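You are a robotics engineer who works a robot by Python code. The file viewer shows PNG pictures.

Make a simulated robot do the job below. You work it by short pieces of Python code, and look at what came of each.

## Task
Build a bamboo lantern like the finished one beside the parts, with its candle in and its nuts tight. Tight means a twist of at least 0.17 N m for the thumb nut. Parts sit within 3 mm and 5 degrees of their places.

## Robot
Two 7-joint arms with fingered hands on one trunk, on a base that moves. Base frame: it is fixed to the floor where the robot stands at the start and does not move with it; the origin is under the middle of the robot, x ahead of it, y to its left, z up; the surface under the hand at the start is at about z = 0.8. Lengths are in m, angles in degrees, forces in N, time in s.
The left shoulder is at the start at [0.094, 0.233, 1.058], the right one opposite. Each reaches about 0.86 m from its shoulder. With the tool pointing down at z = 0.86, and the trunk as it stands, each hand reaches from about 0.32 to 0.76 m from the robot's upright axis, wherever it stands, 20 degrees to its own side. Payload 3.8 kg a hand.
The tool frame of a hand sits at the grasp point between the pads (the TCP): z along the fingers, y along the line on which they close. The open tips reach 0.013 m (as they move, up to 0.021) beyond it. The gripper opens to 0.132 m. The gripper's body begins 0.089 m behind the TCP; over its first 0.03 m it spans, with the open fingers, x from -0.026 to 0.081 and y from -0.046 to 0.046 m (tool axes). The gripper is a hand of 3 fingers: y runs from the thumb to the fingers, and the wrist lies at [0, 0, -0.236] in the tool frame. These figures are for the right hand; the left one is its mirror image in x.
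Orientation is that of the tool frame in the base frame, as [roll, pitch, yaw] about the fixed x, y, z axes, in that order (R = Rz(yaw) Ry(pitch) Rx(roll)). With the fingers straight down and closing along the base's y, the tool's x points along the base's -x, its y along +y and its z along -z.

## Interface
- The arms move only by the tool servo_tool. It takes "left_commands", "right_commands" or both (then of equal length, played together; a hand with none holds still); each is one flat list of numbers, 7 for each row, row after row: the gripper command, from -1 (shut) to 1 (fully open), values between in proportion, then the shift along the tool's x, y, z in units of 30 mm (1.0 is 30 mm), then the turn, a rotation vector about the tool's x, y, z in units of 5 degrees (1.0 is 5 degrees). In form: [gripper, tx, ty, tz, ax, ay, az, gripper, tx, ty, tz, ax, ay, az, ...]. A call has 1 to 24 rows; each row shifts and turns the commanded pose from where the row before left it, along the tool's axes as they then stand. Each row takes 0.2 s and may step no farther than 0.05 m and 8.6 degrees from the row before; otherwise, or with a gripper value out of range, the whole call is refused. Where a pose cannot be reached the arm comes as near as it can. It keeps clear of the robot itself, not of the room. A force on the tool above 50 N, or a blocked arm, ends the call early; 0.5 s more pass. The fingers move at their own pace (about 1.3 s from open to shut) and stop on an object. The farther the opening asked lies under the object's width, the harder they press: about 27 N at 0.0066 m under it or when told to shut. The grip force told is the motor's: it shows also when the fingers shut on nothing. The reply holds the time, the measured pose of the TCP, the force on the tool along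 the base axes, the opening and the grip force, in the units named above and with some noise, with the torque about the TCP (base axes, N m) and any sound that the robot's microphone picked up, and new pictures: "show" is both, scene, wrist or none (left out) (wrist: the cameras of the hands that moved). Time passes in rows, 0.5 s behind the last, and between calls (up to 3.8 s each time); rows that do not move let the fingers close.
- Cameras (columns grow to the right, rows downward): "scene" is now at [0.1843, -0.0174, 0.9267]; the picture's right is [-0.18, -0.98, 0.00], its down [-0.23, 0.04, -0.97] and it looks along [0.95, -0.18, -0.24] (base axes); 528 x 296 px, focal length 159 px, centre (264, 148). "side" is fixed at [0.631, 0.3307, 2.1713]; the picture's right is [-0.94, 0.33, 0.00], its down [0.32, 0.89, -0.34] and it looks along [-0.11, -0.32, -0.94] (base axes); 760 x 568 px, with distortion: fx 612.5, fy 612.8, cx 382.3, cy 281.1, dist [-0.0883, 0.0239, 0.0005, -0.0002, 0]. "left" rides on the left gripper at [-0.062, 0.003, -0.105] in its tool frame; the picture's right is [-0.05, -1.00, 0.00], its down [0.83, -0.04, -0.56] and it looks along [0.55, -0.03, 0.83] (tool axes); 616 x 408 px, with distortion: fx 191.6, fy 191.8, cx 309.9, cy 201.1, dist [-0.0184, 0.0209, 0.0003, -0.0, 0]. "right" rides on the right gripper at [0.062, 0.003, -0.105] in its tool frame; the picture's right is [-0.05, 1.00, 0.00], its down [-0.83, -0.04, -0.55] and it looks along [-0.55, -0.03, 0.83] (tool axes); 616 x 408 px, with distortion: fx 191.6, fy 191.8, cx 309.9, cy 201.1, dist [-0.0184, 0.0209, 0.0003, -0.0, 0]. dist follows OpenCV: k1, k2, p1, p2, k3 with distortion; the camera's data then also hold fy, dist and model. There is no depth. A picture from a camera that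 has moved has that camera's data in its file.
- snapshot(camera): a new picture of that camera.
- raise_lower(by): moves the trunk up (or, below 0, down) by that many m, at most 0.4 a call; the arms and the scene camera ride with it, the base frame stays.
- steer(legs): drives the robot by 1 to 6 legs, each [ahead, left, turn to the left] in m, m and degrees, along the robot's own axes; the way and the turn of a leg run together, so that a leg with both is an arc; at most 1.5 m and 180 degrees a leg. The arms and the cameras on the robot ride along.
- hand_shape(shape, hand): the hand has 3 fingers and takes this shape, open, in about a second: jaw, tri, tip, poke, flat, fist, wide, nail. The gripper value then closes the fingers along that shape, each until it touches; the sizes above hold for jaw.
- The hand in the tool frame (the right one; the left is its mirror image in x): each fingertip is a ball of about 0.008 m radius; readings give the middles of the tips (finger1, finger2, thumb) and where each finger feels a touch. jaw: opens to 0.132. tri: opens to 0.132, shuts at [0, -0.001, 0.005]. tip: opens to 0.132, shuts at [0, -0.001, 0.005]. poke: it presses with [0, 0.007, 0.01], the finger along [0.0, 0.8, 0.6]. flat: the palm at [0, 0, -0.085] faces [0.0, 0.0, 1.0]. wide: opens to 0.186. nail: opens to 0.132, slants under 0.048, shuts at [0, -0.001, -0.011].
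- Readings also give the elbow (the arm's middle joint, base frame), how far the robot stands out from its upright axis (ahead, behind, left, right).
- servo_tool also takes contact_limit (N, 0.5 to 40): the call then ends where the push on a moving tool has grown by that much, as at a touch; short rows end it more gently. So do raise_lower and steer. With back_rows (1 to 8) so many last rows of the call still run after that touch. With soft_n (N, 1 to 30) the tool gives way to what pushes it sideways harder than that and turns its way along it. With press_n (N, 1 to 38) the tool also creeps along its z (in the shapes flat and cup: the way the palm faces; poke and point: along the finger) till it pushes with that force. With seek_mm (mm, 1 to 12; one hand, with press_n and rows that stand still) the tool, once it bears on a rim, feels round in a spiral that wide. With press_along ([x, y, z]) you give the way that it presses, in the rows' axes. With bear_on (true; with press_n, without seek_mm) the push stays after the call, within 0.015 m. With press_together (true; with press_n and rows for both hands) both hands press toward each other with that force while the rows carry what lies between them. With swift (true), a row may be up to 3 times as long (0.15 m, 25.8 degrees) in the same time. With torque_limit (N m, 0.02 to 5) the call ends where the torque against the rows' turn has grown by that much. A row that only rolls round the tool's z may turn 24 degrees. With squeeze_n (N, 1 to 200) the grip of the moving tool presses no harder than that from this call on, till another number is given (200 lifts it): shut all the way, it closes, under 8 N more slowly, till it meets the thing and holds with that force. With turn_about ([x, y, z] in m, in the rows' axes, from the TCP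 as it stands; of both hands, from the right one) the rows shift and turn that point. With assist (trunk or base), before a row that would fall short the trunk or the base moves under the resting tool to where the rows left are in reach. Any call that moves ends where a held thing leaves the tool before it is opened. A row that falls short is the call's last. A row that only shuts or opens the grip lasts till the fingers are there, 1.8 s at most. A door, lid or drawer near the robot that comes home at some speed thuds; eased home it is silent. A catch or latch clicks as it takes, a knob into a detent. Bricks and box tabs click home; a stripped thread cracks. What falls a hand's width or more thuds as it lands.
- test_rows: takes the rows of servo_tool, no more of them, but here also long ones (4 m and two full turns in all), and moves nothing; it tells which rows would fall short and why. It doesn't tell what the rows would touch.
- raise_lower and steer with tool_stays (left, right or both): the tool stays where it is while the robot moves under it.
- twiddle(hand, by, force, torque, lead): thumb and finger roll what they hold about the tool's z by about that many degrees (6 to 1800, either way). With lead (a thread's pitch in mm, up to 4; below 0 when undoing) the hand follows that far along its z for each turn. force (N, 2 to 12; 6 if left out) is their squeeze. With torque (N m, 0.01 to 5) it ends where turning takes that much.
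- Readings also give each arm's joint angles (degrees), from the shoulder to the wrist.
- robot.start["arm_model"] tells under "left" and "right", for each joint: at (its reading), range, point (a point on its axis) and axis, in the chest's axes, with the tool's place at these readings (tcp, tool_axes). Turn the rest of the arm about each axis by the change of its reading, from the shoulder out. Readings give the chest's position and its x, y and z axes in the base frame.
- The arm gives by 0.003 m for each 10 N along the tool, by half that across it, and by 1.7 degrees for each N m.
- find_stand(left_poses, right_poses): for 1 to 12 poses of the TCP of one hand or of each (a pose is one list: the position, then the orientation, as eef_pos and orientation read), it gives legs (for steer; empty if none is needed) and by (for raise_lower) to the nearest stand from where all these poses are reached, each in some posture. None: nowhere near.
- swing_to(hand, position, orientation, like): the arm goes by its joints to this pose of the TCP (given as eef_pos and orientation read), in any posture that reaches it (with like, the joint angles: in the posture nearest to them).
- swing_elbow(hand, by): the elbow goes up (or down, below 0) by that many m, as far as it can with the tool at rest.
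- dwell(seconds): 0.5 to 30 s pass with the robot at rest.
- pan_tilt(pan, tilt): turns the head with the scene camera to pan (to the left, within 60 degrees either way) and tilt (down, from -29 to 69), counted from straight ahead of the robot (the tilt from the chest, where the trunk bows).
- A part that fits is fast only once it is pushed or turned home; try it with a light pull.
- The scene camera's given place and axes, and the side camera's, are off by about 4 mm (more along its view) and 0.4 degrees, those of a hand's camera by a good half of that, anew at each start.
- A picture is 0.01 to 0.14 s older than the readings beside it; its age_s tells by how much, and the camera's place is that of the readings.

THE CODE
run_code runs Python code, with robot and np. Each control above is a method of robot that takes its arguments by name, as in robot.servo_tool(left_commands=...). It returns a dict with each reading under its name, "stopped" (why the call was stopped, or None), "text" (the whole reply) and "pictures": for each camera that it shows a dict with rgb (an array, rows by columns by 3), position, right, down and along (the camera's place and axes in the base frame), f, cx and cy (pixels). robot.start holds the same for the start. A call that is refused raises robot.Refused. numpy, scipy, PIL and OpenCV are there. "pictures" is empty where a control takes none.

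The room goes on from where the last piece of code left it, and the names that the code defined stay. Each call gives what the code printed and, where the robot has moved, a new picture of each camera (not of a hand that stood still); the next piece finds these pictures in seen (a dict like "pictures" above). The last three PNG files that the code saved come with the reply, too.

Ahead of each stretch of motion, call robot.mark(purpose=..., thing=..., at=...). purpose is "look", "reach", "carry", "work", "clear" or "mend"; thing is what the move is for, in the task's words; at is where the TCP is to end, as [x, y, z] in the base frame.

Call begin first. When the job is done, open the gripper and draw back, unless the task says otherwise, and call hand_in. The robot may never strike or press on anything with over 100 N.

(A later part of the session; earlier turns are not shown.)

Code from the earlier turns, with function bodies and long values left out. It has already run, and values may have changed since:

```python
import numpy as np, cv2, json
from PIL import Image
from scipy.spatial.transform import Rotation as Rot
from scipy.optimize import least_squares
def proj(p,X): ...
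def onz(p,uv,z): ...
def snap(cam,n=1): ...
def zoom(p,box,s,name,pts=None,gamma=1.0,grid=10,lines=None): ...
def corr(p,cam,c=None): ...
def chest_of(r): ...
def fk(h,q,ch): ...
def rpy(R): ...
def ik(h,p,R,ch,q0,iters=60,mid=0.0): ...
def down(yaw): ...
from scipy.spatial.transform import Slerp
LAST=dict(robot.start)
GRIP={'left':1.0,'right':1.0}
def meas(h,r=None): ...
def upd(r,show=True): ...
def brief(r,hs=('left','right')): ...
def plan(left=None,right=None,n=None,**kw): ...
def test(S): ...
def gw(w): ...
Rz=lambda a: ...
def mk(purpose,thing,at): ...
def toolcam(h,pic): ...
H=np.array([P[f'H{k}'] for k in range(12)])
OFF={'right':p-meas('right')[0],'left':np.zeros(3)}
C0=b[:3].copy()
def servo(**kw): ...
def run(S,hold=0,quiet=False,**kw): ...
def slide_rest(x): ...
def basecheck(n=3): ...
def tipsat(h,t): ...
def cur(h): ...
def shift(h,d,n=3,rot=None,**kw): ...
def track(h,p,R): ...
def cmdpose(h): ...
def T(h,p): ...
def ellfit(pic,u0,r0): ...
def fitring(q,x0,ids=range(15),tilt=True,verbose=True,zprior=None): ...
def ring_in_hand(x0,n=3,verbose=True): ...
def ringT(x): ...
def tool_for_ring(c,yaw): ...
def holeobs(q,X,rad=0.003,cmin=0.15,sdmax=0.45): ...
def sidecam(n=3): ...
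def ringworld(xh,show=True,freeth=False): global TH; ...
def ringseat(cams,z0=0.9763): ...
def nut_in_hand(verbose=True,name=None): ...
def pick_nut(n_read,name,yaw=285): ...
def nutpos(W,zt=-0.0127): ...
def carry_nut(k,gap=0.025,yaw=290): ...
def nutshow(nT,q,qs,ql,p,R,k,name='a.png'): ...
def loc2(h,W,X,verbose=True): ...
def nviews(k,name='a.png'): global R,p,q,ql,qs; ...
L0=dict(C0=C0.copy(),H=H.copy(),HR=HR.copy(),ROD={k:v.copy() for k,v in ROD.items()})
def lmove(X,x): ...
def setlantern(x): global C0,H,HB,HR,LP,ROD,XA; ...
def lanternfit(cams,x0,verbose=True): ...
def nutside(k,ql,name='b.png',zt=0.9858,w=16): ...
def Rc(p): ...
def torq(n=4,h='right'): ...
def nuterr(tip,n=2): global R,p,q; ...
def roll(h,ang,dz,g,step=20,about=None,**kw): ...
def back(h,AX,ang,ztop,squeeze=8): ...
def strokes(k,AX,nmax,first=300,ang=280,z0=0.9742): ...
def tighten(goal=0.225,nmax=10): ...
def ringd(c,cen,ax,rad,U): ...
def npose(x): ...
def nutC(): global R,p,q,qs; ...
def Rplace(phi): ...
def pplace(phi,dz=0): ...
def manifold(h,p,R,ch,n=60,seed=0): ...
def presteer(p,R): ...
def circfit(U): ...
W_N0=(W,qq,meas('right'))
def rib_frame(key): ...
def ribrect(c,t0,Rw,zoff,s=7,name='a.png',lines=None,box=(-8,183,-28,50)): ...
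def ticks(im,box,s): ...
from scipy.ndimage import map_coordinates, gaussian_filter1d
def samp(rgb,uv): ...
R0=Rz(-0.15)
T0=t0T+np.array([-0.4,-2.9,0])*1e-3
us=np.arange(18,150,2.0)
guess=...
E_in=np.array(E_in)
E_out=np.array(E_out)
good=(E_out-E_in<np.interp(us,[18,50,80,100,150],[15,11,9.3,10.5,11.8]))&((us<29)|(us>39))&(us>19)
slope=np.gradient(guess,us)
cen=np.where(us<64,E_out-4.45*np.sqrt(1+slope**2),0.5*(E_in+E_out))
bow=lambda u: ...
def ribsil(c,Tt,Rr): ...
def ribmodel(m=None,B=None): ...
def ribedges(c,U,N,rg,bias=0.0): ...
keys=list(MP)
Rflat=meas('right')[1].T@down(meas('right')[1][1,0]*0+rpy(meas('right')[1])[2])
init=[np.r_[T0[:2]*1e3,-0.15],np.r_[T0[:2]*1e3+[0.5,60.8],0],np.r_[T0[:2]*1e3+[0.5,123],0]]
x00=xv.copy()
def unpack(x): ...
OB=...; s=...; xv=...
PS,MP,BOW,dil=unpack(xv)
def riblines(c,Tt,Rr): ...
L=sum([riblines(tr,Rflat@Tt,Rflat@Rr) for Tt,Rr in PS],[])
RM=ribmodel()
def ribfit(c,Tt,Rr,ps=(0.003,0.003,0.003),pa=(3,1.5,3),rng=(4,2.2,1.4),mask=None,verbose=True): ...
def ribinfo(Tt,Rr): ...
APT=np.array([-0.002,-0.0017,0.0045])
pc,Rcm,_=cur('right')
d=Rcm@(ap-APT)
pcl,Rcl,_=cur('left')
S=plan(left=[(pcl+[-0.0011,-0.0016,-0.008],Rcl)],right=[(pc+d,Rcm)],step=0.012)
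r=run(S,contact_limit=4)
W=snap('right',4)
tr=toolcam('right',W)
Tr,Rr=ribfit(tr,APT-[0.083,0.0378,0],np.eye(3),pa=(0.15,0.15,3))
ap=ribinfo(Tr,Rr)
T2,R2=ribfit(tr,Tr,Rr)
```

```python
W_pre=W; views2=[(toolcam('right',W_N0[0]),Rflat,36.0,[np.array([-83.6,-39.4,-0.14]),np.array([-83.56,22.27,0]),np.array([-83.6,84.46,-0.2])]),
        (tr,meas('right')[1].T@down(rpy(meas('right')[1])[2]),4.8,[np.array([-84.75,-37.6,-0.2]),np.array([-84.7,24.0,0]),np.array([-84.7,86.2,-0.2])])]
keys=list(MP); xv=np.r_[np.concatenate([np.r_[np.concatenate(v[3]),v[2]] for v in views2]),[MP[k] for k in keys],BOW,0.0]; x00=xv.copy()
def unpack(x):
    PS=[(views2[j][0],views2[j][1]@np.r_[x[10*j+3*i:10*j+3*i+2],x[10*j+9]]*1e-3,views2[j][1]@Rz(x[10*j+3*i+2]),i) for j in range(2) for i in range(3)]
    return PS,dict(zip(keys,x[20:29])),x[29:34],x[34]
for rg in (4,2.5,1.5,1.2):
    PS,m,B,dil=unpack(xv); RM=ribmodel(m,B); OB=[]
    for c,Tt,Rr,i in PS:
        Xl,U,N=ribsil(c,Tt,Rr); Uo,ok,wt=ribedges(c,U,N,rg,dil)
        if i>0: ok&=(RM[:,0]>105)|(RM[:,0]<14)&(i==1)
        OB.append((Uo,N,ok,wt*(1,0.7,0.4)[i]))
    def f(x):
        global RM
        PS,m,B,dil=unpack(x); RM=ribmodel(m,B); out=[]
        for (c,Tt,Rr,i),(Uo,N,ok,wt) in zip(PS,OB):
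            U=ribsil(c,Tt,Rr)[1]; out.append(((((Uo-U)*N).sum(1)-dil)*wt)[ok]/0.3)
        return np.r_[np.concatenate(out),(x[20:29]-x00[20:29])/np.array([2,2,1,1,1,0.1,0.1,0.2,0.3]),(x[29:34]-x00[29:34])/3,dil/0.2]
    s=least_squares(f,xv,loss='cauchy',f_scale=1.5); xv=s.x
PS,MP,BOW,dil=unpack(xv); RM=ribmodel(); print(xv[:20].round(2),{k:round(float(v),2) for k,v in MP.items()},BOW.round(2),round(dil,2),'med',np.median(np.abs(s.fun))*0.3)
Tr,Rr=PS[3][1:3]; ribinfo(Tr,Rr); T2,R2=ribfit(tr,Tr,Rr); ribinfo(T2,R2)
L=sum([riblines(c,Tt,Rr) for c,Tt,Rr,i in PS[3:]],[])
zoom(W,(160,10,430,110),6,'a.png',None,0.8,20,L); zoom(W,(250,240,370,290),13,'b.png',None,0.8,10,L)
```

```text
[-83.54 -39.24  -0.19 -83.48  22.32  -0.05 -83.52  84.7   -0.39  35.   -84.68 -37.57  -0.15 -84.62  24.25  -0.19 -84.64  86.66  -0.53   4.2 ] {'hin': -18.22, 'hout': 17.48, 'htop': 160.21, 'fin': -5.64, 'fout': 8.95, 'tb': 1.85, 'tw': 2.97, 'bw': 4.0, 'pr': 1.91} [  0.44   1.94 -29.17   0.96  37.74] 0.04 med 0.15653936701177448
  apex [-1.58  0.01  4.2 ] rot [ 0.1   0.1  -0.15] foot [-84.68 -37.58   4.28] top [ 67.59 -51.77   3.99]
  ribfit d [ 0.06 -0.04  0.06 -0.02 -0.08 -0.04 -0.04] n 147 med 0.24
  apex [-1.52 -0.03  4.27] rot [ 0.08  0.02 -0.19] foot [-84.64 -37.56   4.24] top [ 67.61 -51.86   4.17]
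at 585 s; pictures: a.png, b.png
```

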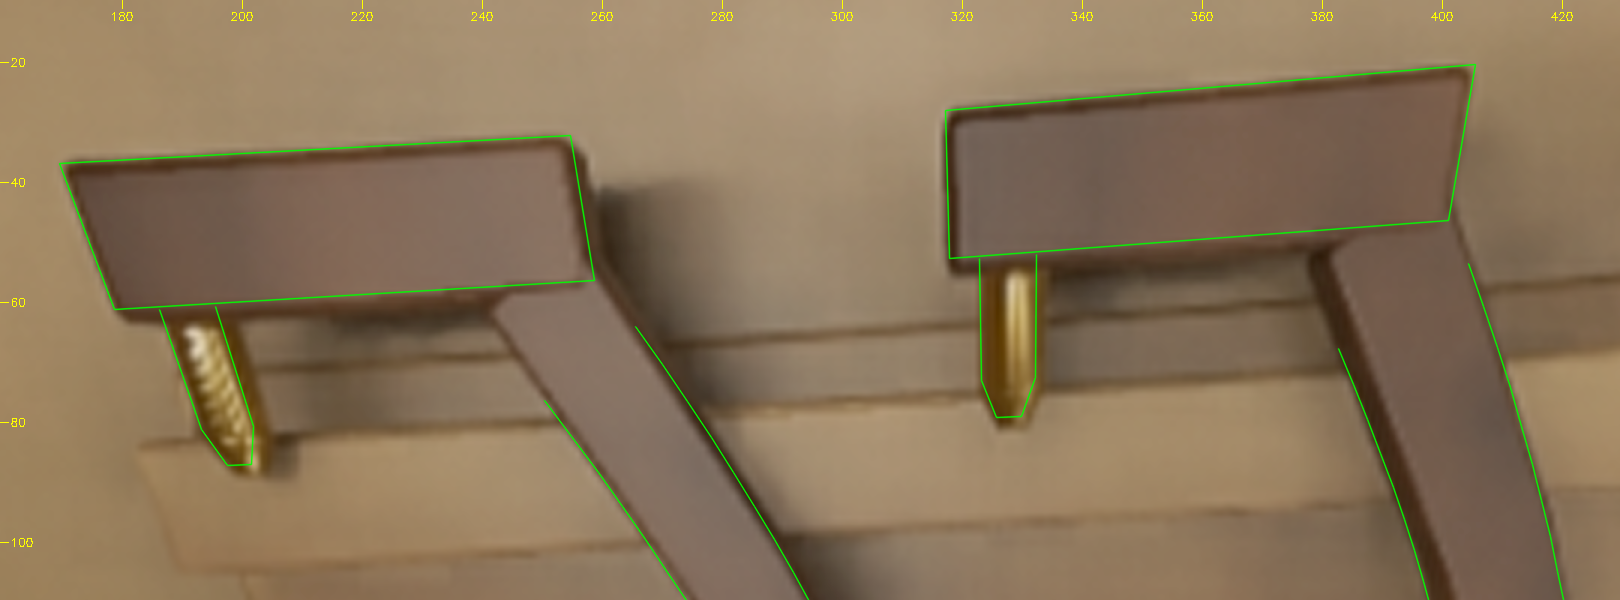

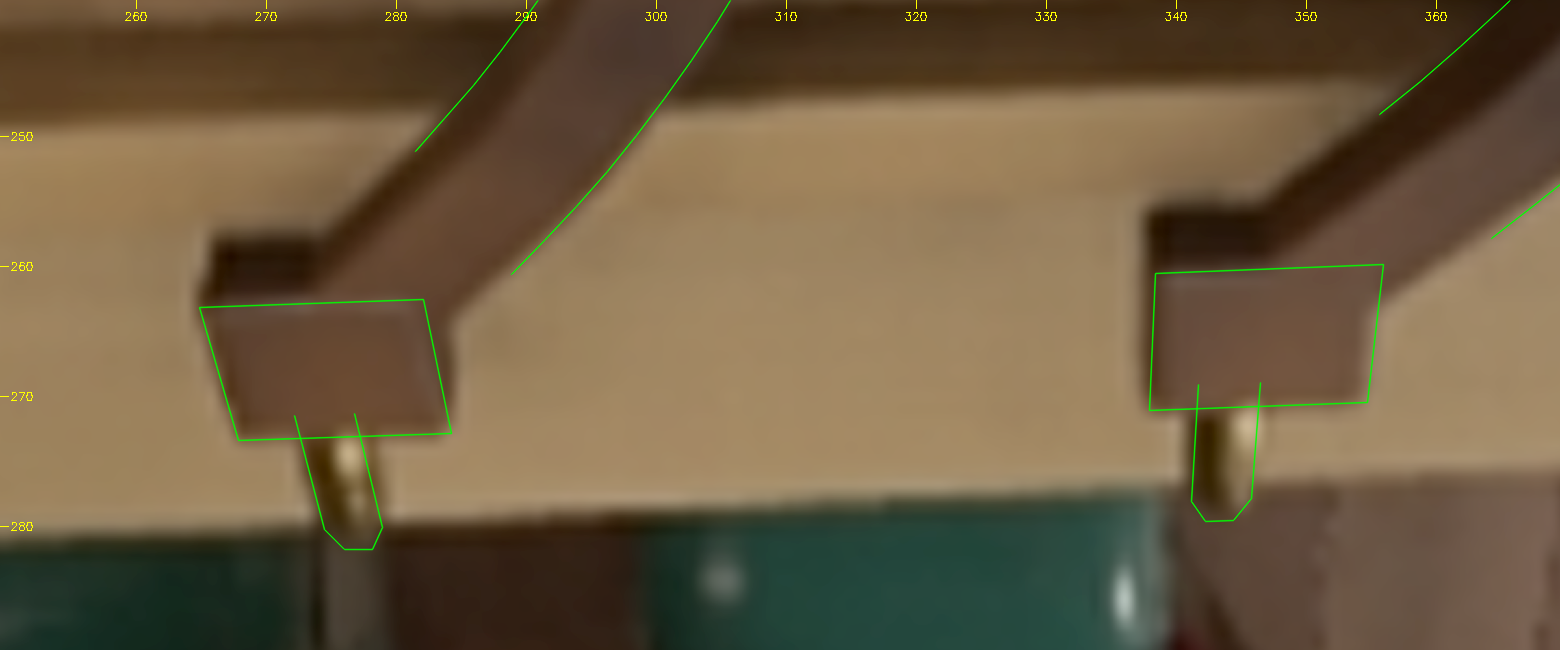

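```python
def mkrho(n,c2=2.25):
    def rho(z):
        out=np.array([z,np.ones_like(z),np.zeros_like(z)]); zz=z[:n]/c2
        out[0,:n]=c2*np.log1p(zz); out[1,:n]=1/(1+zz); out[2,:n]=-1/(1+zz)**2/c2; return out
    return rho
MP.update(tb=2.9,tw=2.9,hin=-18.45,fin=-5.8,pr=2.2); xv[20:29]=[MP[k] for k in keys]; xv[[9,19]]+=1.0; xv[[1,4,7,11,14,17]]+=0.2; xv[33]-=0.2; x00=xv.copy()
for rg in (2.5,1.5,1.2):
    PS,m,B,dil=unpack(xv); RM=ribmodel(m,B); OB=[]
    for c,Tt,Rr,i in PS:
        Xl,U,N=ribsil(c,Tt,Rr); Uo,ok,wt=ribedges(c,U,N,rg,dil)
        if i>0: ok&=(RM[:,0]>105)|(RM[:,0]<14)&(i==1)
        ok[-8:]=False; OB.append((Uo,N,ok,wt*(1,0.7,0.4)[i]))
    def f(x):
        global RM
        PS,m,B,dil=unpack(x); RM=ribmodel(m,B); out=[]
        for (c,Tt,Rr,i),(Uo,N,ok,wt) in zip(PS,OB):
            U=ribsil(c,Tt,Rr)[1]; out.append(((((Uo-U)*N).sum(1)-dil)*wt)[ok]/0.3)
        return np.r_[np.concatenate(out),(x[20:29]-x00[20:29])/np.array([0.02,2,1,0.02,1,0.01,0.01,0.2,0.01]),(x[29:34]-x00[29:34])/3,dil/0.2]
    s=least_squares(f,xv,loss=mkrho(sum(o[2].sum() for o in OB))); xv=s.x
PS,MP,BOW,dil=unpack(xv); RM=ribmodel(); print(xv[:20].round(2),{k:round(float(v),2) for k,v in MP.items()},BOW.round(2),round(dil,2),'med',np.median(np.abs(s.fun))*0.3)
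NOPIN=np.r_[np.ones(len(RM)-8,bool),np.zeros(8,bool)]
Tr,Rr=PS[3][1:3]; ribinfo(Tr,Rr); Tpre,Rpre=ribfit(tr,Tr,Rr,mask=NOPIN); ribinfo(Tpre,Rpre)
L=sum([riblines(c,Tt,Rr) for c,Tt,Rr,i in PS[3:]],[])
a=zoom(W,(160,10,430,110),6,None,None,0.8,20,L); b=zoom(W,(243,245,378,290),12,None,None,0.8,10,L); Image.fromarray(np.vstack([a,b])).save('a.png')
g=gw(0.030)
r=upd(servo(right_commands=[-1,0,0,0,0,0,0],left_commands=[g,0,0,0,0,0,0],squeeze_n=20),False); GRIP.update(right=-1,left=g); brief(r); print(r['right_fingertips'],r['left_fingertips'])
W=snap('right',3); tr=toolcam('right',W); Tr,Rr=ribfit(tr,Tpre,Rpre,mask=NOPIN); ribinfo(Tr,Rr)
zoom(W,(160,0,390,290),3.6,'b.png',None,0.8,20,riblines(tr,Tr,Rr))
```

```text
[-83.47 -39.2   -0.16 -83.4   22.83  -0.09 -83.44  85.68  -0.48  35.87 -84.62 -37.51  -0.09 -84.54  24.78  -0.19 -84.56  87.63  -0.48   5.15] {'hin': -18.45, 'hout': 16.96, 'htop': 160.15, 'fin': -5.8, 'fout': 8.38, 'tb': 2.9, 'tw': 2.9, 'bw': 4.14, 'pr': 2.2} [  0.39   1.79 -28.68   0.58  37.62] -0.04 med 0.14663087573958672
  apex [-1.55  0.15  5.15] rot [ 0.1   0.1  -0.09] foot [-84.61 -37.51   5.23] top [ 67.66 -51.56   4.94]
  ribfit d [ 0.1  -0.06 -0.16 -0.46 -0.12 -0.07 -0.09] n 137 med 0.19
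  apex [-1.45  0.09  4.99] rot [-0.36 -0.02 -0.16] foot [-84.56 -37.48   5.2 ] top [ 67.7  -51.71   5.34]
t 586.9 stopped: None
  left [0.4419, 0.1301, 0.9762] [179.9, -0.1, 40.8] F [0.5, 0.0, 0.3] T [0.02, -0.04, 0.02] w 0.0295 g 0.0 q [121.3, 79.8, -65.2, 115.7, -68.9, 100.4, -162.7]
  right [0.3892, -0.1871, 0.822] [-180.0, 0.1, -2.2] F [0.4, -0.1, -0.1] T [0.02, -0.01, 0.0] w 0.0045 g 19.9 q [119.8, 63.4, -85.8, 129.6, -85.6, 78.3, 4.2]
  | left_mean force: [0.14, -0.09, 0.13]
  | right_mean force: [0.01, -0.02, 0.13]
  | right_touch: [[0.0105, 0.0018, 0.0055], [-0.0097, 0.0032, 0.0057], [0.0011, -0.0049, 0.0037]]
  | left joints allow a turn about the tool's z of: [10.0, -340.0]
  | right joints allow a turn about the tool's z of: [170.0, -170.0]
[[0.0121, 0.0075, 0.005], [-0.0119, 0.0081, 0.0046], [0.0003, -0.0127, 0.0046]] [[-0.0121, 0.0221, 0.0049], [0.0119, 0.0231, 0.0047], [-0.0008, -0.0238, 0.0044]]
  ribfit d [ 0.28 -2.   -0.39  2.08  0.68 -0.03 -0.21] n 125 med 0.16
  apex [-1.18 -1.92  4.61] rot [ 1.72  0.65 -0.2 ] foot [-84.31 -39.43   4.43] top [ 67.93 -53.72   2.27]
at 587 s; pictures: scene, right, left, side, a.png, b.png
```

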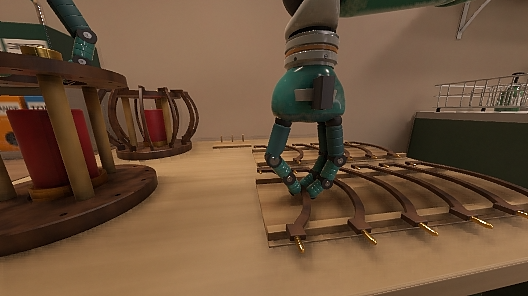

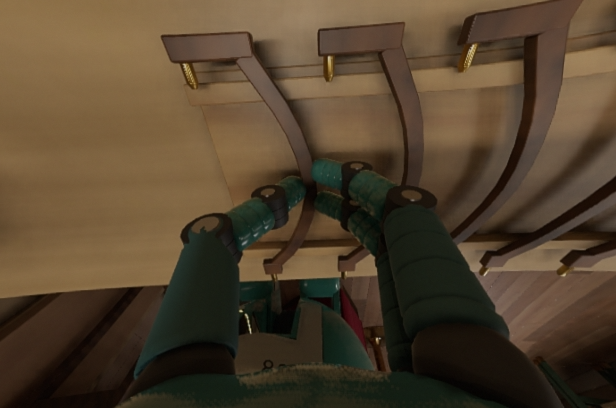

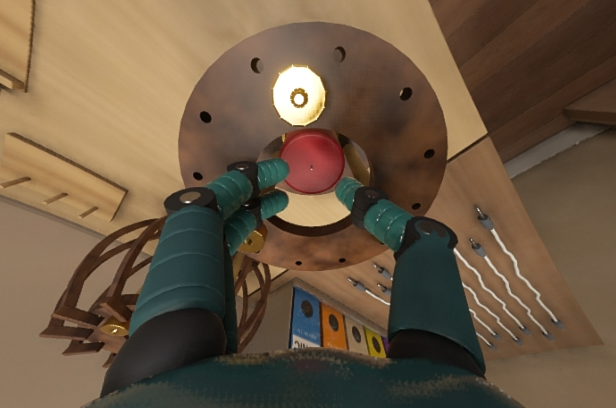

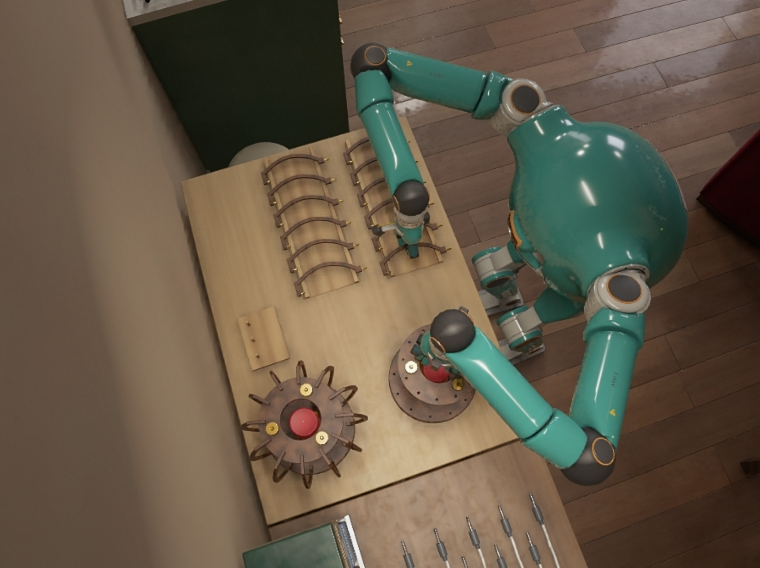

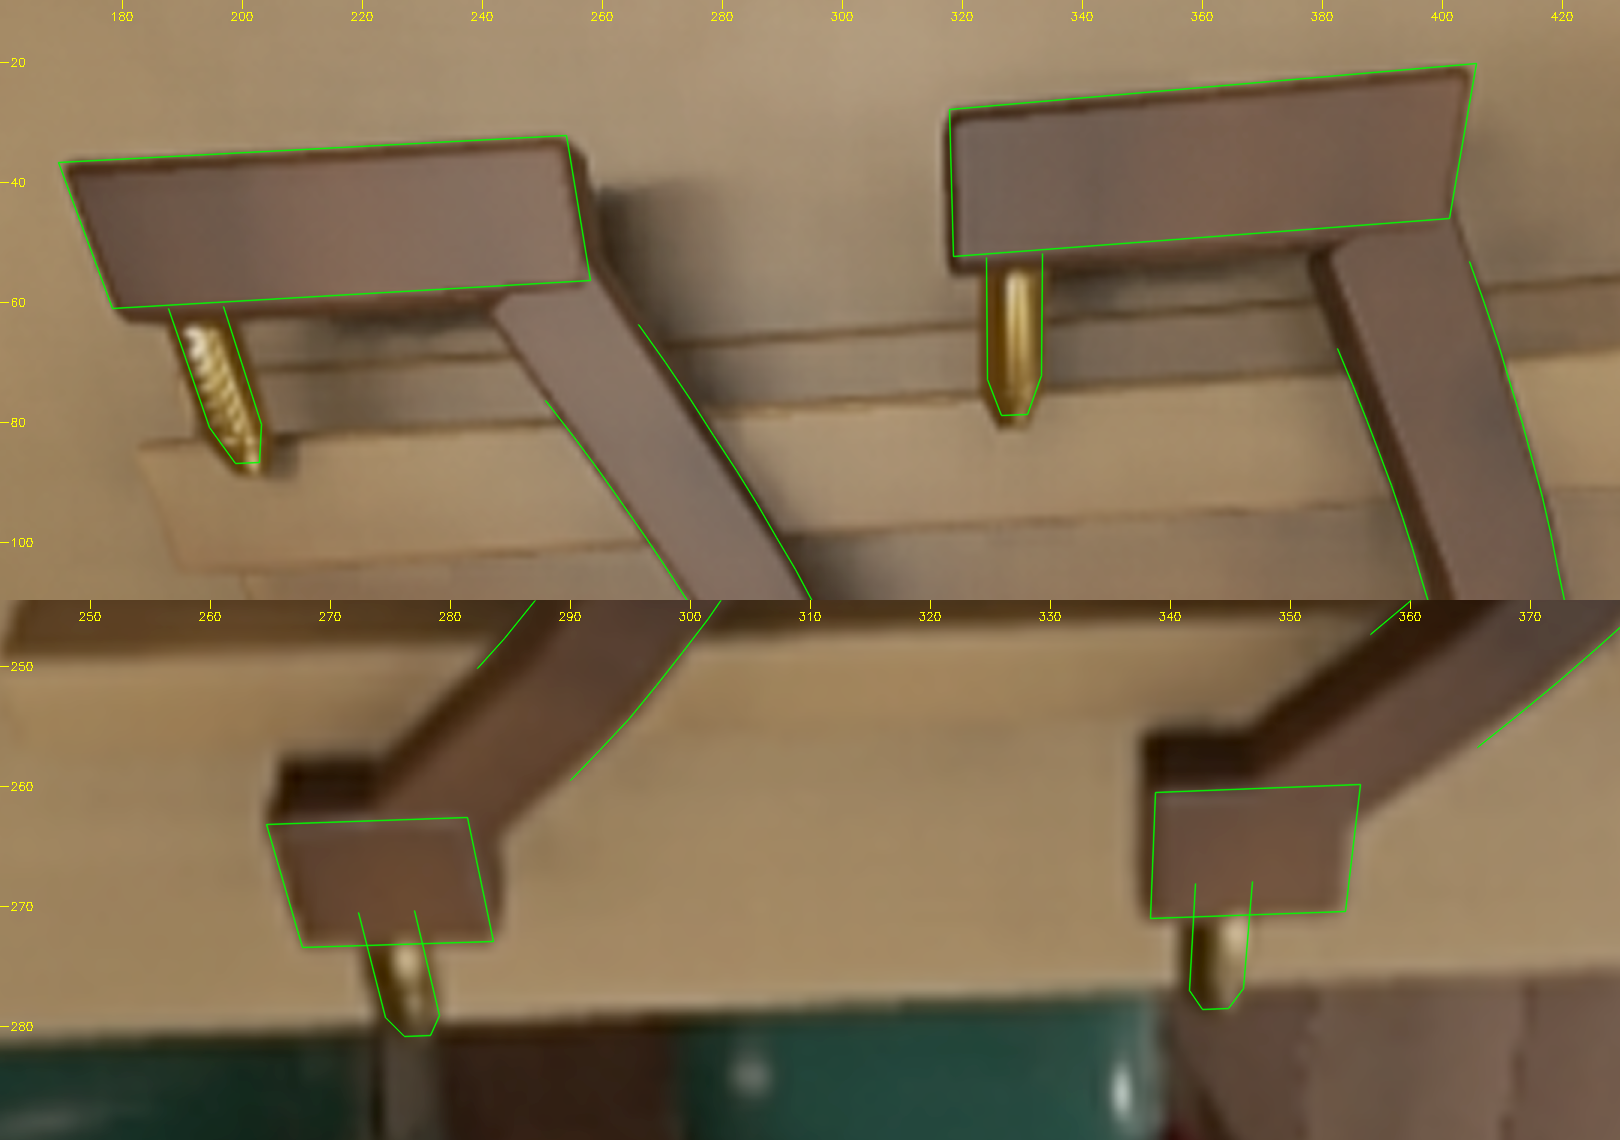

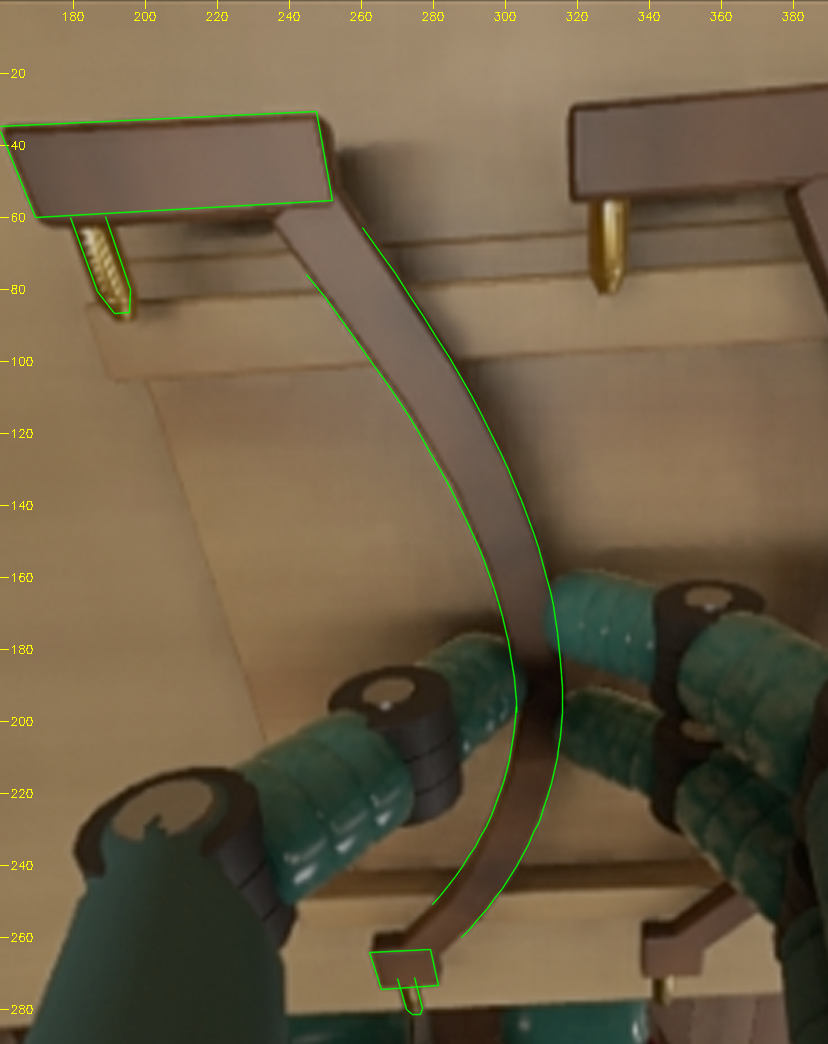

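```python
RIBPTS=np.array([[-15.5,0,0],[0,8.5,0],[0,-6,0],[40,26,0],[83,42,0],[125,30,0],[160,17,0],[160,-18.5,0],[142,-13.8,0]])*1e-3
def ribworld(k,lp=None):
    Hk=H[k] if lp is None else lmove(L0['H'][k],lp); c=C0 if lp is None else lmove(L0['C0'],lp)
    return Hk,Rplace(np.degrees(np.arctan2(Hk[1]-c[1],Hk[0]-c[0])))
def toolfor(k,Tr,Rr,off=(0,0,0),lp=None):
    Hk,Rw=ribworld(k,lp); Rt=Rw@Rr.T; return Hk+Rw@np.array(off,float)-Rt@Tr,Rt
Tn=APT-[0.083,0.0378,0]
pPre,RPre=toolfor(11,Tn,np.eye(3),(0.055,0.035,-0.09)); pPre=T('right',pPre); ch=chest_of(LAST)
qPre,e,pts=ik('right',pPre,RPre,ch,[115,44,-103,104,-56,-34,-124],60); print(pPre,qPre.round(0),e,pts[3])
qA,e,pts=ik('right',np.array([0.48,-0.25,0.96]),down(-2),ch,[118,62,-85,105,-78,85,-20],60); print(qA.round(0),pts[3])
for t in np.linspace(0,1,11):
    qq=qA+(qPre-qA)*t; pp,RR,pts,_=fk('right',qq,ch); X=pp+(Tn+RIBPTS)@RR.T
    print(round(t,1),qq.round(0),pp.round(3),rpy(RR).round(0),'rib minz',X[:,2].min().round(3),'min r',np.linalg.norm(X[:,:2]-C0[:2],axis=1).min().round(3))
```

```text
[ 0.5505 -0.0211  0.9628] [ 116.   64. -102.  117.  -65.  -29. -116.] 3.9617118666899844e-05 [ 0.3658 -0.4904  1.0935]
[129.  72. -78. 108. -70.  94. -22.] [ 0.3329 -0.5086  1.1656]
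0.0 [129.  72. -78. 108. -70.  94. -22.] [ 0.48 -0.25  0.96] [-180.   -0.   -2.] rib minz 0.955 min r 0.336
0.1 [128.  71. -81. 109. -70.  82. -32.] [ 0.489 -0.208  0.939] [-171.   -3.    7.] rib minz 0.934 min r 0.294
0.2 [127.  71. -83. 110. -69.  69. -41.] [ 0.496 -0.167  0.924] [-163.   -8.   16.] rib minz 0.917 min r 0.248
0.3 [125.  70. -85. 111. -68.  57. -50.] [ 0.502 -0.129  0.915] [-156.  -15.   22.] rib minz 0.9 min r 0.209
0.4 [124.  69. -88. 112. -68.  45. -60.] [ 0.507 -0.095  0.912] [-151.  -24.   27.] rib minz 0.884 min r 0.178
0.5 [123.  68. -90. 113. -67.  33. -69.] [ 0.513 -0.066  0.913] [-147.  -35.   30.] rib minz 0.871 min r 0.155
0.6 [121.  67. -92. 114. -67.  20. -78.] [ 0.519 -0.042  0.919] [-143.  -46.   32.] rib minz 0.861 min r 0.139
0.7 [120.  67. -95. 114. -66.   8. -88.] [ 0.526 -0.026  0.928] [-141.  -57.   32.] rib minz 0.855 min r 0.129
0.8 [119.  66. -97. 115. -66.  -4. -97.] [ 0.534 -0.017  0.939] [-140.  -68.   30.] rib minz 0.854 min r 0.126
0.9 [ 117.   65.  -99.  116.  -65.  -17. -107.] [ 0.542 -0.015  0.951] [-139.  -79.   28.] rib minz 0.856 min r 0.129
1.0 [ 116.   64. -102.  117.  -65.  -29. -116.] [ 0.55  -0.021  0.963] [164. -90.  81.] rib minz 0.862 min r 0.136
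at 587 s; pictures: none, as the robot has not moved
```

```python
RMv=fk('right',qA+(qPre-qA)*0.5,ch)[1]; pMv=np.array([0.52,-0.10,0.945])
mk('carry','first rib',T('right',toolfor(11,Tr,Rr)[0]))
def toM(left=None):
    pc,Rcm,_=cur('right')
    S=plan(right=[(pc+[0,0,0.05],Rcm),(0.5*(pc+pMv)*[1,1,0]+[0,0,0.94],Slerp([0,1],Rot.from_matrix([Rcm,RMv]))(0.4).as_matrix()),(pMv,RMv)],left=left,step=0.03,ang=8,blend=0.03)
    zmin=[(p_+(Tr+RIBPTS@Rr.T)@R_.T)[:,2].min() for p_,R_,g_ in S['right']]; print('  rows',len(zmin),'rib z',np.round(zmin,3))
    t=test(S); assert 'every row is in reach' in t['text']; return S
pcl,Rcl,_=cur('left'); S=toM([(pcl,Rcl,gw(0.036))]); S['left']=[(pcl,Rcl,gw(0.036))]*len(S['right'])
r=run(S); print(r['left_fingertips'],r['right_elbow'])
W=snap('right',3); tr=toolcam('right',W); Tr,Rr=ribfit(tr,Tr,Rr,mask=NOPIN); ribinfo(Tr,Rr)
zoom(W,(150,0,390,300),3.4,'b.png',None,0.8,20,riblines(tr,Tr,Rr))
```

```text
rows 13 rib z [0.826 0.847 0.87  0.887 0.903 0.914 0.919 0.92  0.916 0.912 0.907 0.904 0.903]
  test: every row is in reach
left fingertips at the last pose, as now bent (base frame): [[0.45, 0.108, 0.971], [0.468, 0.122, 0.971], [0.429, 0.15, 0.972]]
right fingertips at the last pose, as now bent (base frame): [[0.535, -0.096, 0.945], [0.518, -0.106, 0.931], [0.512, -0.09, 0.948]]
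t 588.0 stopped: stopped in row 3 (right hand): the held thing left the tool; the commanded pose is now the measured one
  left [0.4436, 0.1314, 0.9767] [179.8, -0.1, 40.8] F [0.0, 0.2, 0.7] T [-0.02, 0.02, 0.01] w 0.0357 g 0.1 q [121.4, 79.9, -65.1, 115.6, -68.8, 100.5, -162.8]
  right [0.3876, -0.1852, 0.8415] [-180.0, 0.0, -2.2] F [0.0, -0.1, 0.6] T [0.02, 0.0, 0.0] w 0.056 g 19.9 q [121.1, 63.9, -83.6, 129.4, -82.9, 80.2, 3.8]
  | left joints allow a turn about the tool's z of: [10.0, -340.0]
  | right joints allow a turn about the tool's z of: [170.0, -170.0]
  | stopped in row 3 (right hand): the held thing left the tool; the commanded pose is now the measured one
[[-0.012, 0.0261, 0.0053], [0.0118, 0.0249, 0.0051], [-0.0002, -0.0271, 0.004]] [0.3677, -0.4795, 1.1263]
  ribfit d [-1.33  1.03 -0.26 -2.15  1.97  0.88  0.42] n 18 med 0.17
  apex [-2.51 -0.87  4.4 ] rot [-0.43  2.62  0.73] foot [-84.93 -39.71   8.46] top [ 67.37 -51.6    1.6 ]
at 588 s; pictures: scene, right, left, side, b.png
```

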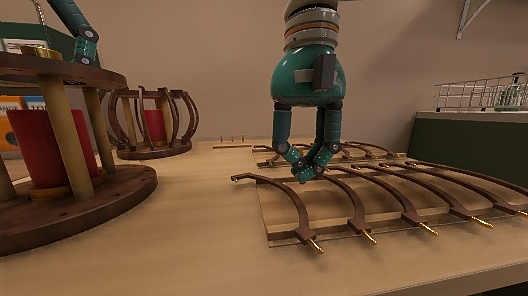

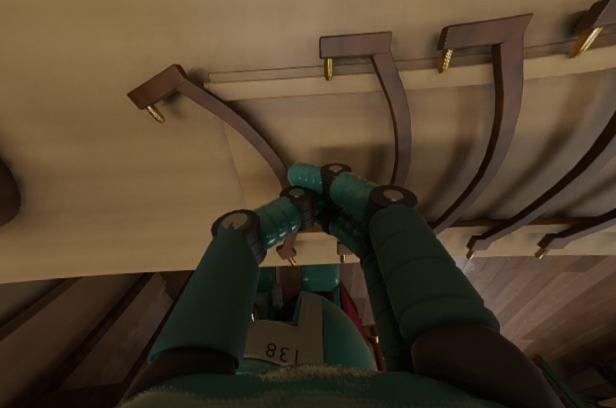

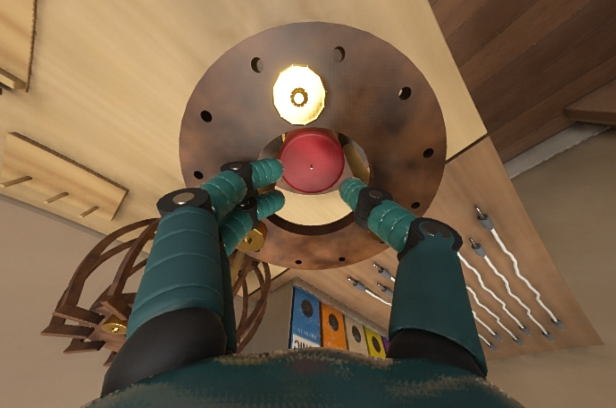

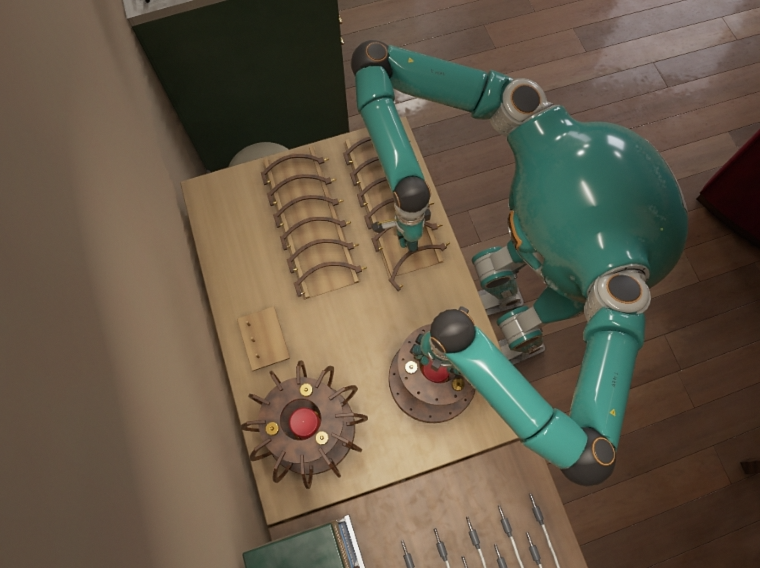

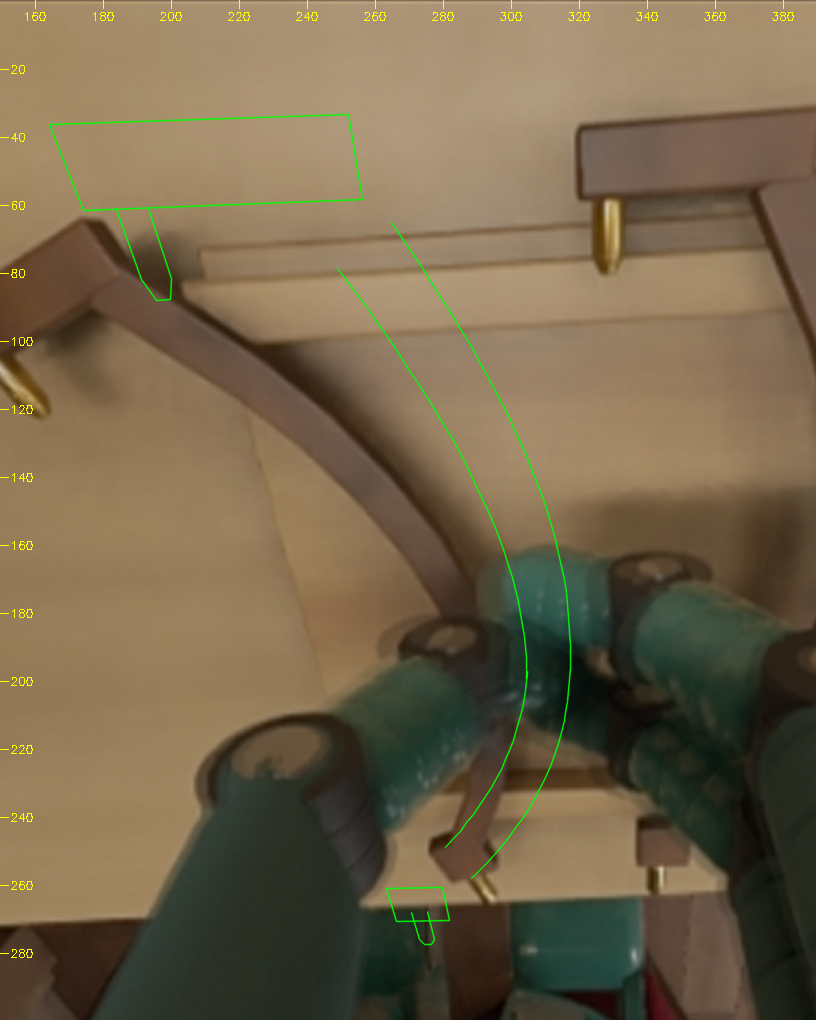

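```python
mk('mend','first rib (grip it anew)',[0.39,-0.17,0.855])
print(r['right_fingertips']); pc,Rcm,_=cur('right')
S={'right':[(pc+[0,0.001,0.006],Rcm,-1),(pc+[0,0.004,0.014],Rz(4)@Rcm,gw(0.028)),(pc+[0.002,0.008,0.016],Rz(11)@Rcm,gw(0.028)),(pc+[0.003,0.010,0.016],Rz(17)@Rcm,gw(0.028))]}
r=run(S,hold=4); print(r['right_fingertips'])
W=snap('right',3); tr=toolcam('right',W); zoom(W,(150,0,390,300),3.4,'b.png',None,0.8,20)
Sd=snap('side',3); zoom(Sd,(360,215,470,305),9,'a.png',None,0.8,20); Sc=snap('scene',2); zoom(Sc,(215,150,375,265),7,'c.png',None,0.8,20)
```

```text
[[0.0115, -0.0055, 0.0011], [-0.0123, -0.0049, 0.0012], [-0.0001, 0.0046, -0.001]]
t 590.2 stopped: None
  right [0.3914, -0.1749, 0.8569] [180.0, 0.1, 14.7] F [-0.4, -0.7, -0.7] T [0.01, -0.01, -0.02] w 0.0281 g 0.1 q [121.5, 62.2, -81.8, 127.6, -81.2, 81.7, -13.1]
  | left_mean force: [0.06, 0.3, 1.21]
  | right_mean force: [0.1, -0.03, -0.11]
  | right joints allow a turn about the tool's z of: [190.0, -160.0]
[[0.0119, 0.0221, 0.0047], [-0.0121, 0.0222, 0.0051], [-0.0005, -0.0233, 0.0043]]
at 590 s; pictures: scene, right, side, b.png, a.png, c.png
```

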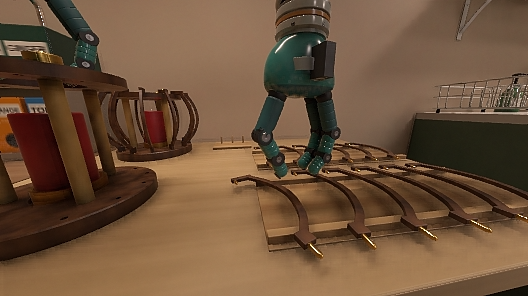

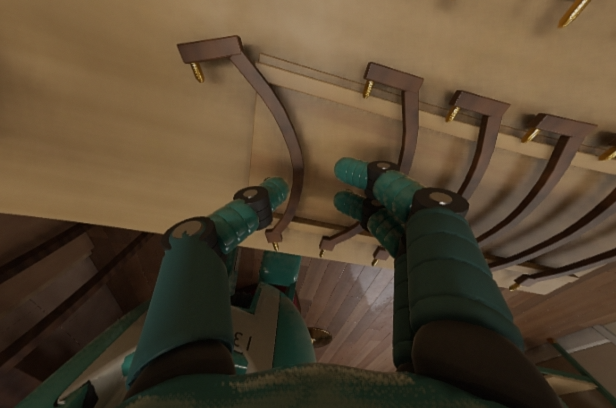

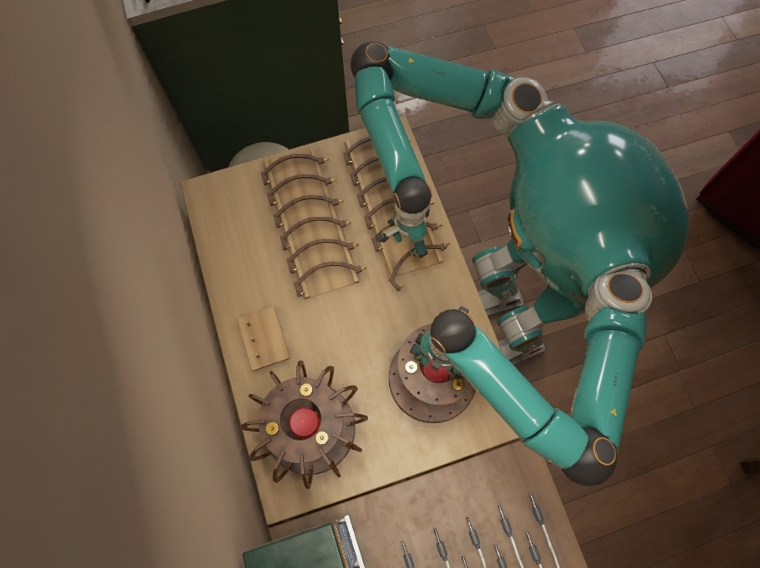

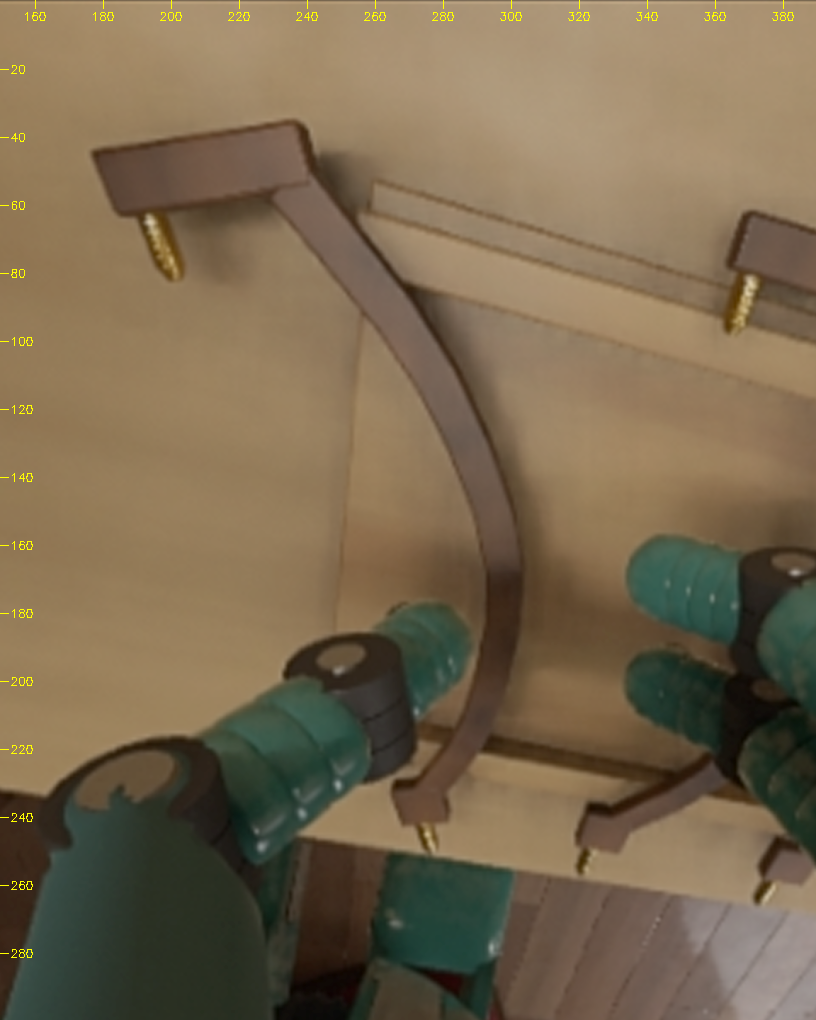

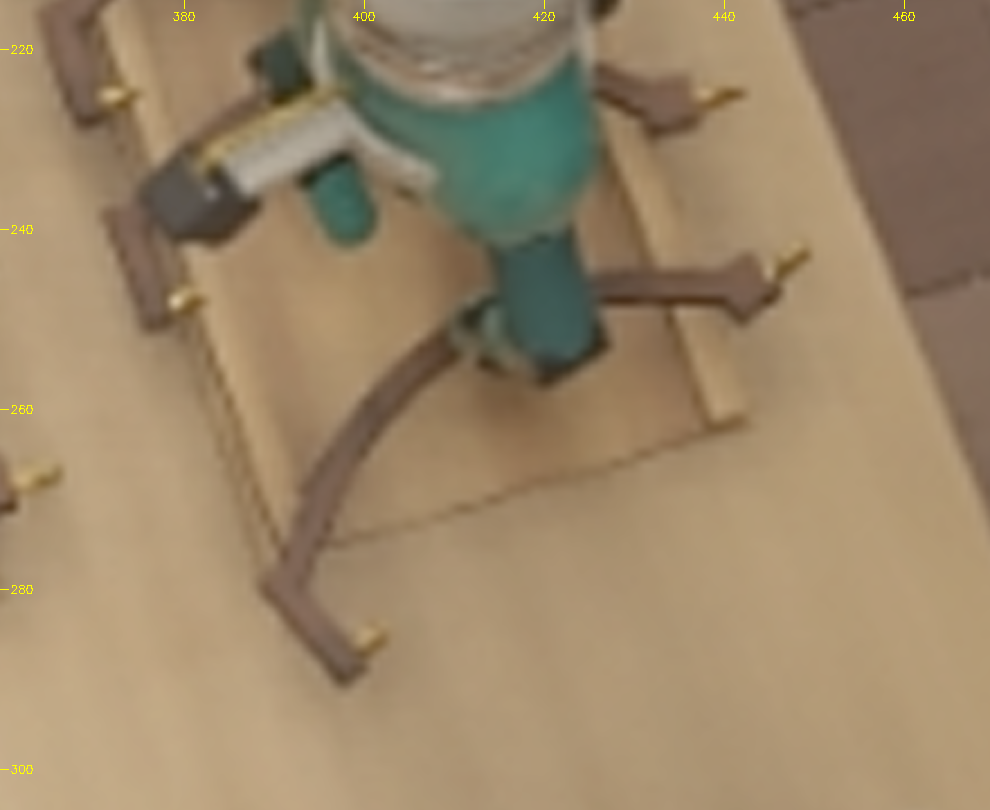

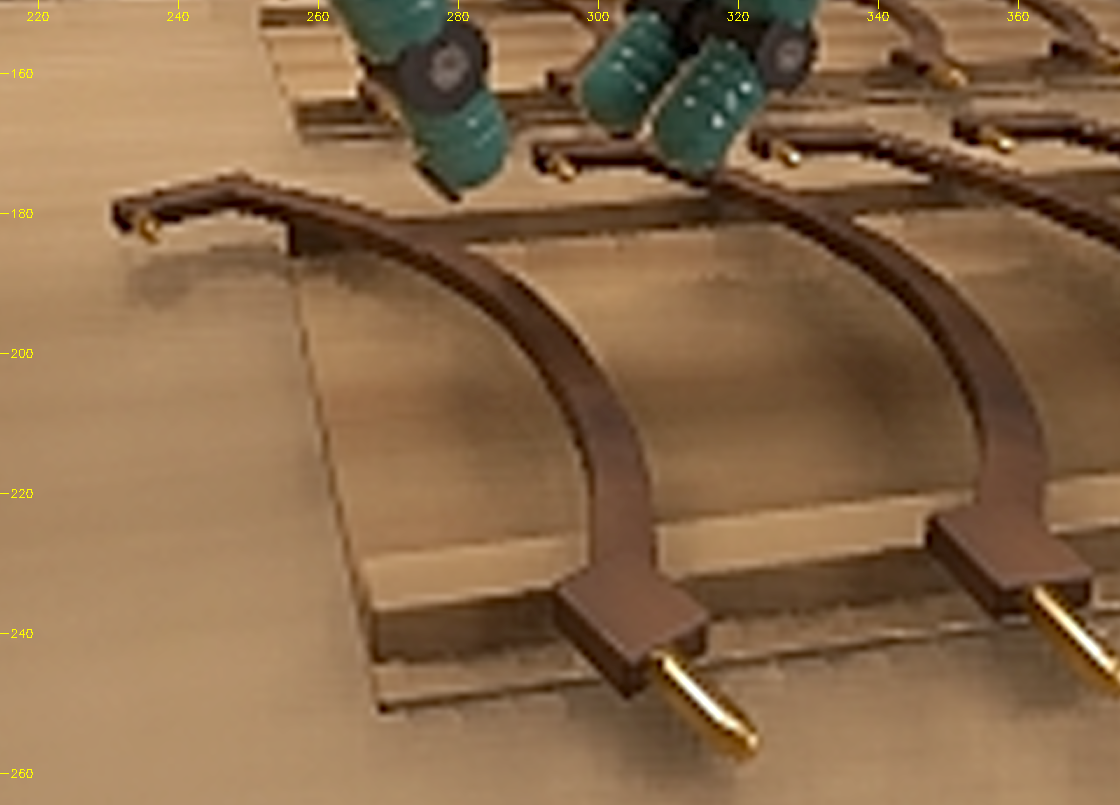

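```python
def flatR(yaw_t):
    Rm=meas('right')[1]; return Rm.T@down(rpy(Rm)[2])@Rz(yaw_t)
def guess_from(c,uv_hook,uv_foot,z):
    a=onz(c,uv_hook,z-0.0029)[0]; b=onz(c,uv_foot,z-0.0029)[0]; m_=np.array([0.16015,-0.01845])-np.array([0,0.0013])
    yaw=np.degrees(np.arctan2(*(a-b)[1::-1])-np.arctan2(m_[1],m_[0])); Rr=flatR(yaw); return np.r_[a[:2],z]-Rr@[0.16015,-0.01845,0],Rr
Tr,Rr=guess_from(tr,[176.5,44],[274.8,241.5],0.0405); Tr,Rr=ribfit(tr,Tr,Rr,pa=(0.2,0.2,3),mask=NOPIN); ap=ribinfo(Tr,Rr); T2,R2=ribfit(tr,Tr,Rr,mask=NOPIN); ribinfo(T2,R2)
APT=np.array([-0.0015,-0.0017,0.004])
def descend_to_rib(Tr,Rr,g=None):
    pc,Rcm,_=cur('right'); yaw=np.degrees(Rot.from_matrix(Rr).as_rotvec()[2]); Rn=Rcm@Rz(yaw); ap=Tr+Rr@[0.083,0.0378,0]
    end=pc+Rcm@ap-Rn@APT; mid=np.r_[end[:2],max(end[2]+0.016,pc[2]-0.018)]
    return run(plan(right=[(mid,Rn,g),(end,Rn,g)],step=0.012,blend=0.008),contact_limit=4)
r=descend_to_rib(Tr,Rr)
W=snap('right',3); tr=toolcam('right',W); Tpre,Rpre=ribfit(tr,APT-[0.083,0.0378,0],flatR(0),pa=(0.2,0.2,3),mask=NOPIN); ribinfo(Tpre,Rpre)
Sc=snap('scene',3); qs=corr(Sc,'scene'); pm,Rm=meas('right'); pt=pm+OFF['right']
Tw,Rw_=ribfit(qs,pt+Rm@Tpre,Rm@Rpre,ps=(0.003,0.003,0.003),pa=(0.1,0.1,0.1),mask=NOPIN)
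pt2=Tw-Rm@Tpre; tipsW=pt2+(np.array(LAST['right_fingertips'])+[-0.0018,-0.0004,0])@Rm.T
def sph(c,X,rad=0.0078):
    v=X-c['position']; v/=np.linalg.norm(v); return ringd(c,X,v,rad,[])[1]
u=proj(qs,pt2)[0]; zoom(qs,(u[0]-40,u[1]-30,u[0]+40,u[1]+30),16,'a.png',proj(qs,tipsW),0.6,10,riblines(qs,Tw,Rw_)+[sph(qs,X) for X in tipsW])
```

```text
ribfit d [-0.01 -0.12 -1.39 -0.21 -0.18  0.03 -0.23] n 141 med 0.25
  apex [  4.8  -11.76  39.23] rot [-0.22 -0.07 -4.17] foot [-80.73 -43.43  39.26] top [ 70.16 -68.26  39.52]
  ribfit d [-0.01  0.06 -0.61 -0.7   0.05  0.01 -0.28] n 142 med 0.23
  apex [  4.79 -11.7   38.62] rot [-0.92  0.   -4.15] foot [-80.73 -43.39  39.18] top [ 70.17 -68.18  39.49]
t 592.3 stopped: None
  right [0.395, -0.1644, 0.8214] [-180.0, 0.0, 18.8] F [0.4, 0.0, 0.1] T [0.01, 0.0, 0.01] w 0.0281 g 0.0 q [117.8, 58.6, -84.0, 126.0, -86.6, 79.8, -15.7]
  | right joints allow a turn about the tool's z of: [190.0, -150.0]
  ribfit d [-0.24 -0.77 -0.17 -0.16  0.01 -0.19 -0.12] n 135 med 0.22
  apex [-1.74 -2.47  3.83] rot [-0.16  0.01 -0.19] foot [-84.87 -40.     3.95] top [ 67.39 -54.29   3.96]
  ribfit d [ 2.37  0.32  0.41  0.06  0.1   0.03 -0.17] n 114 med 0.18
at 592 s; pictures: scene, right, side, a.png
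```

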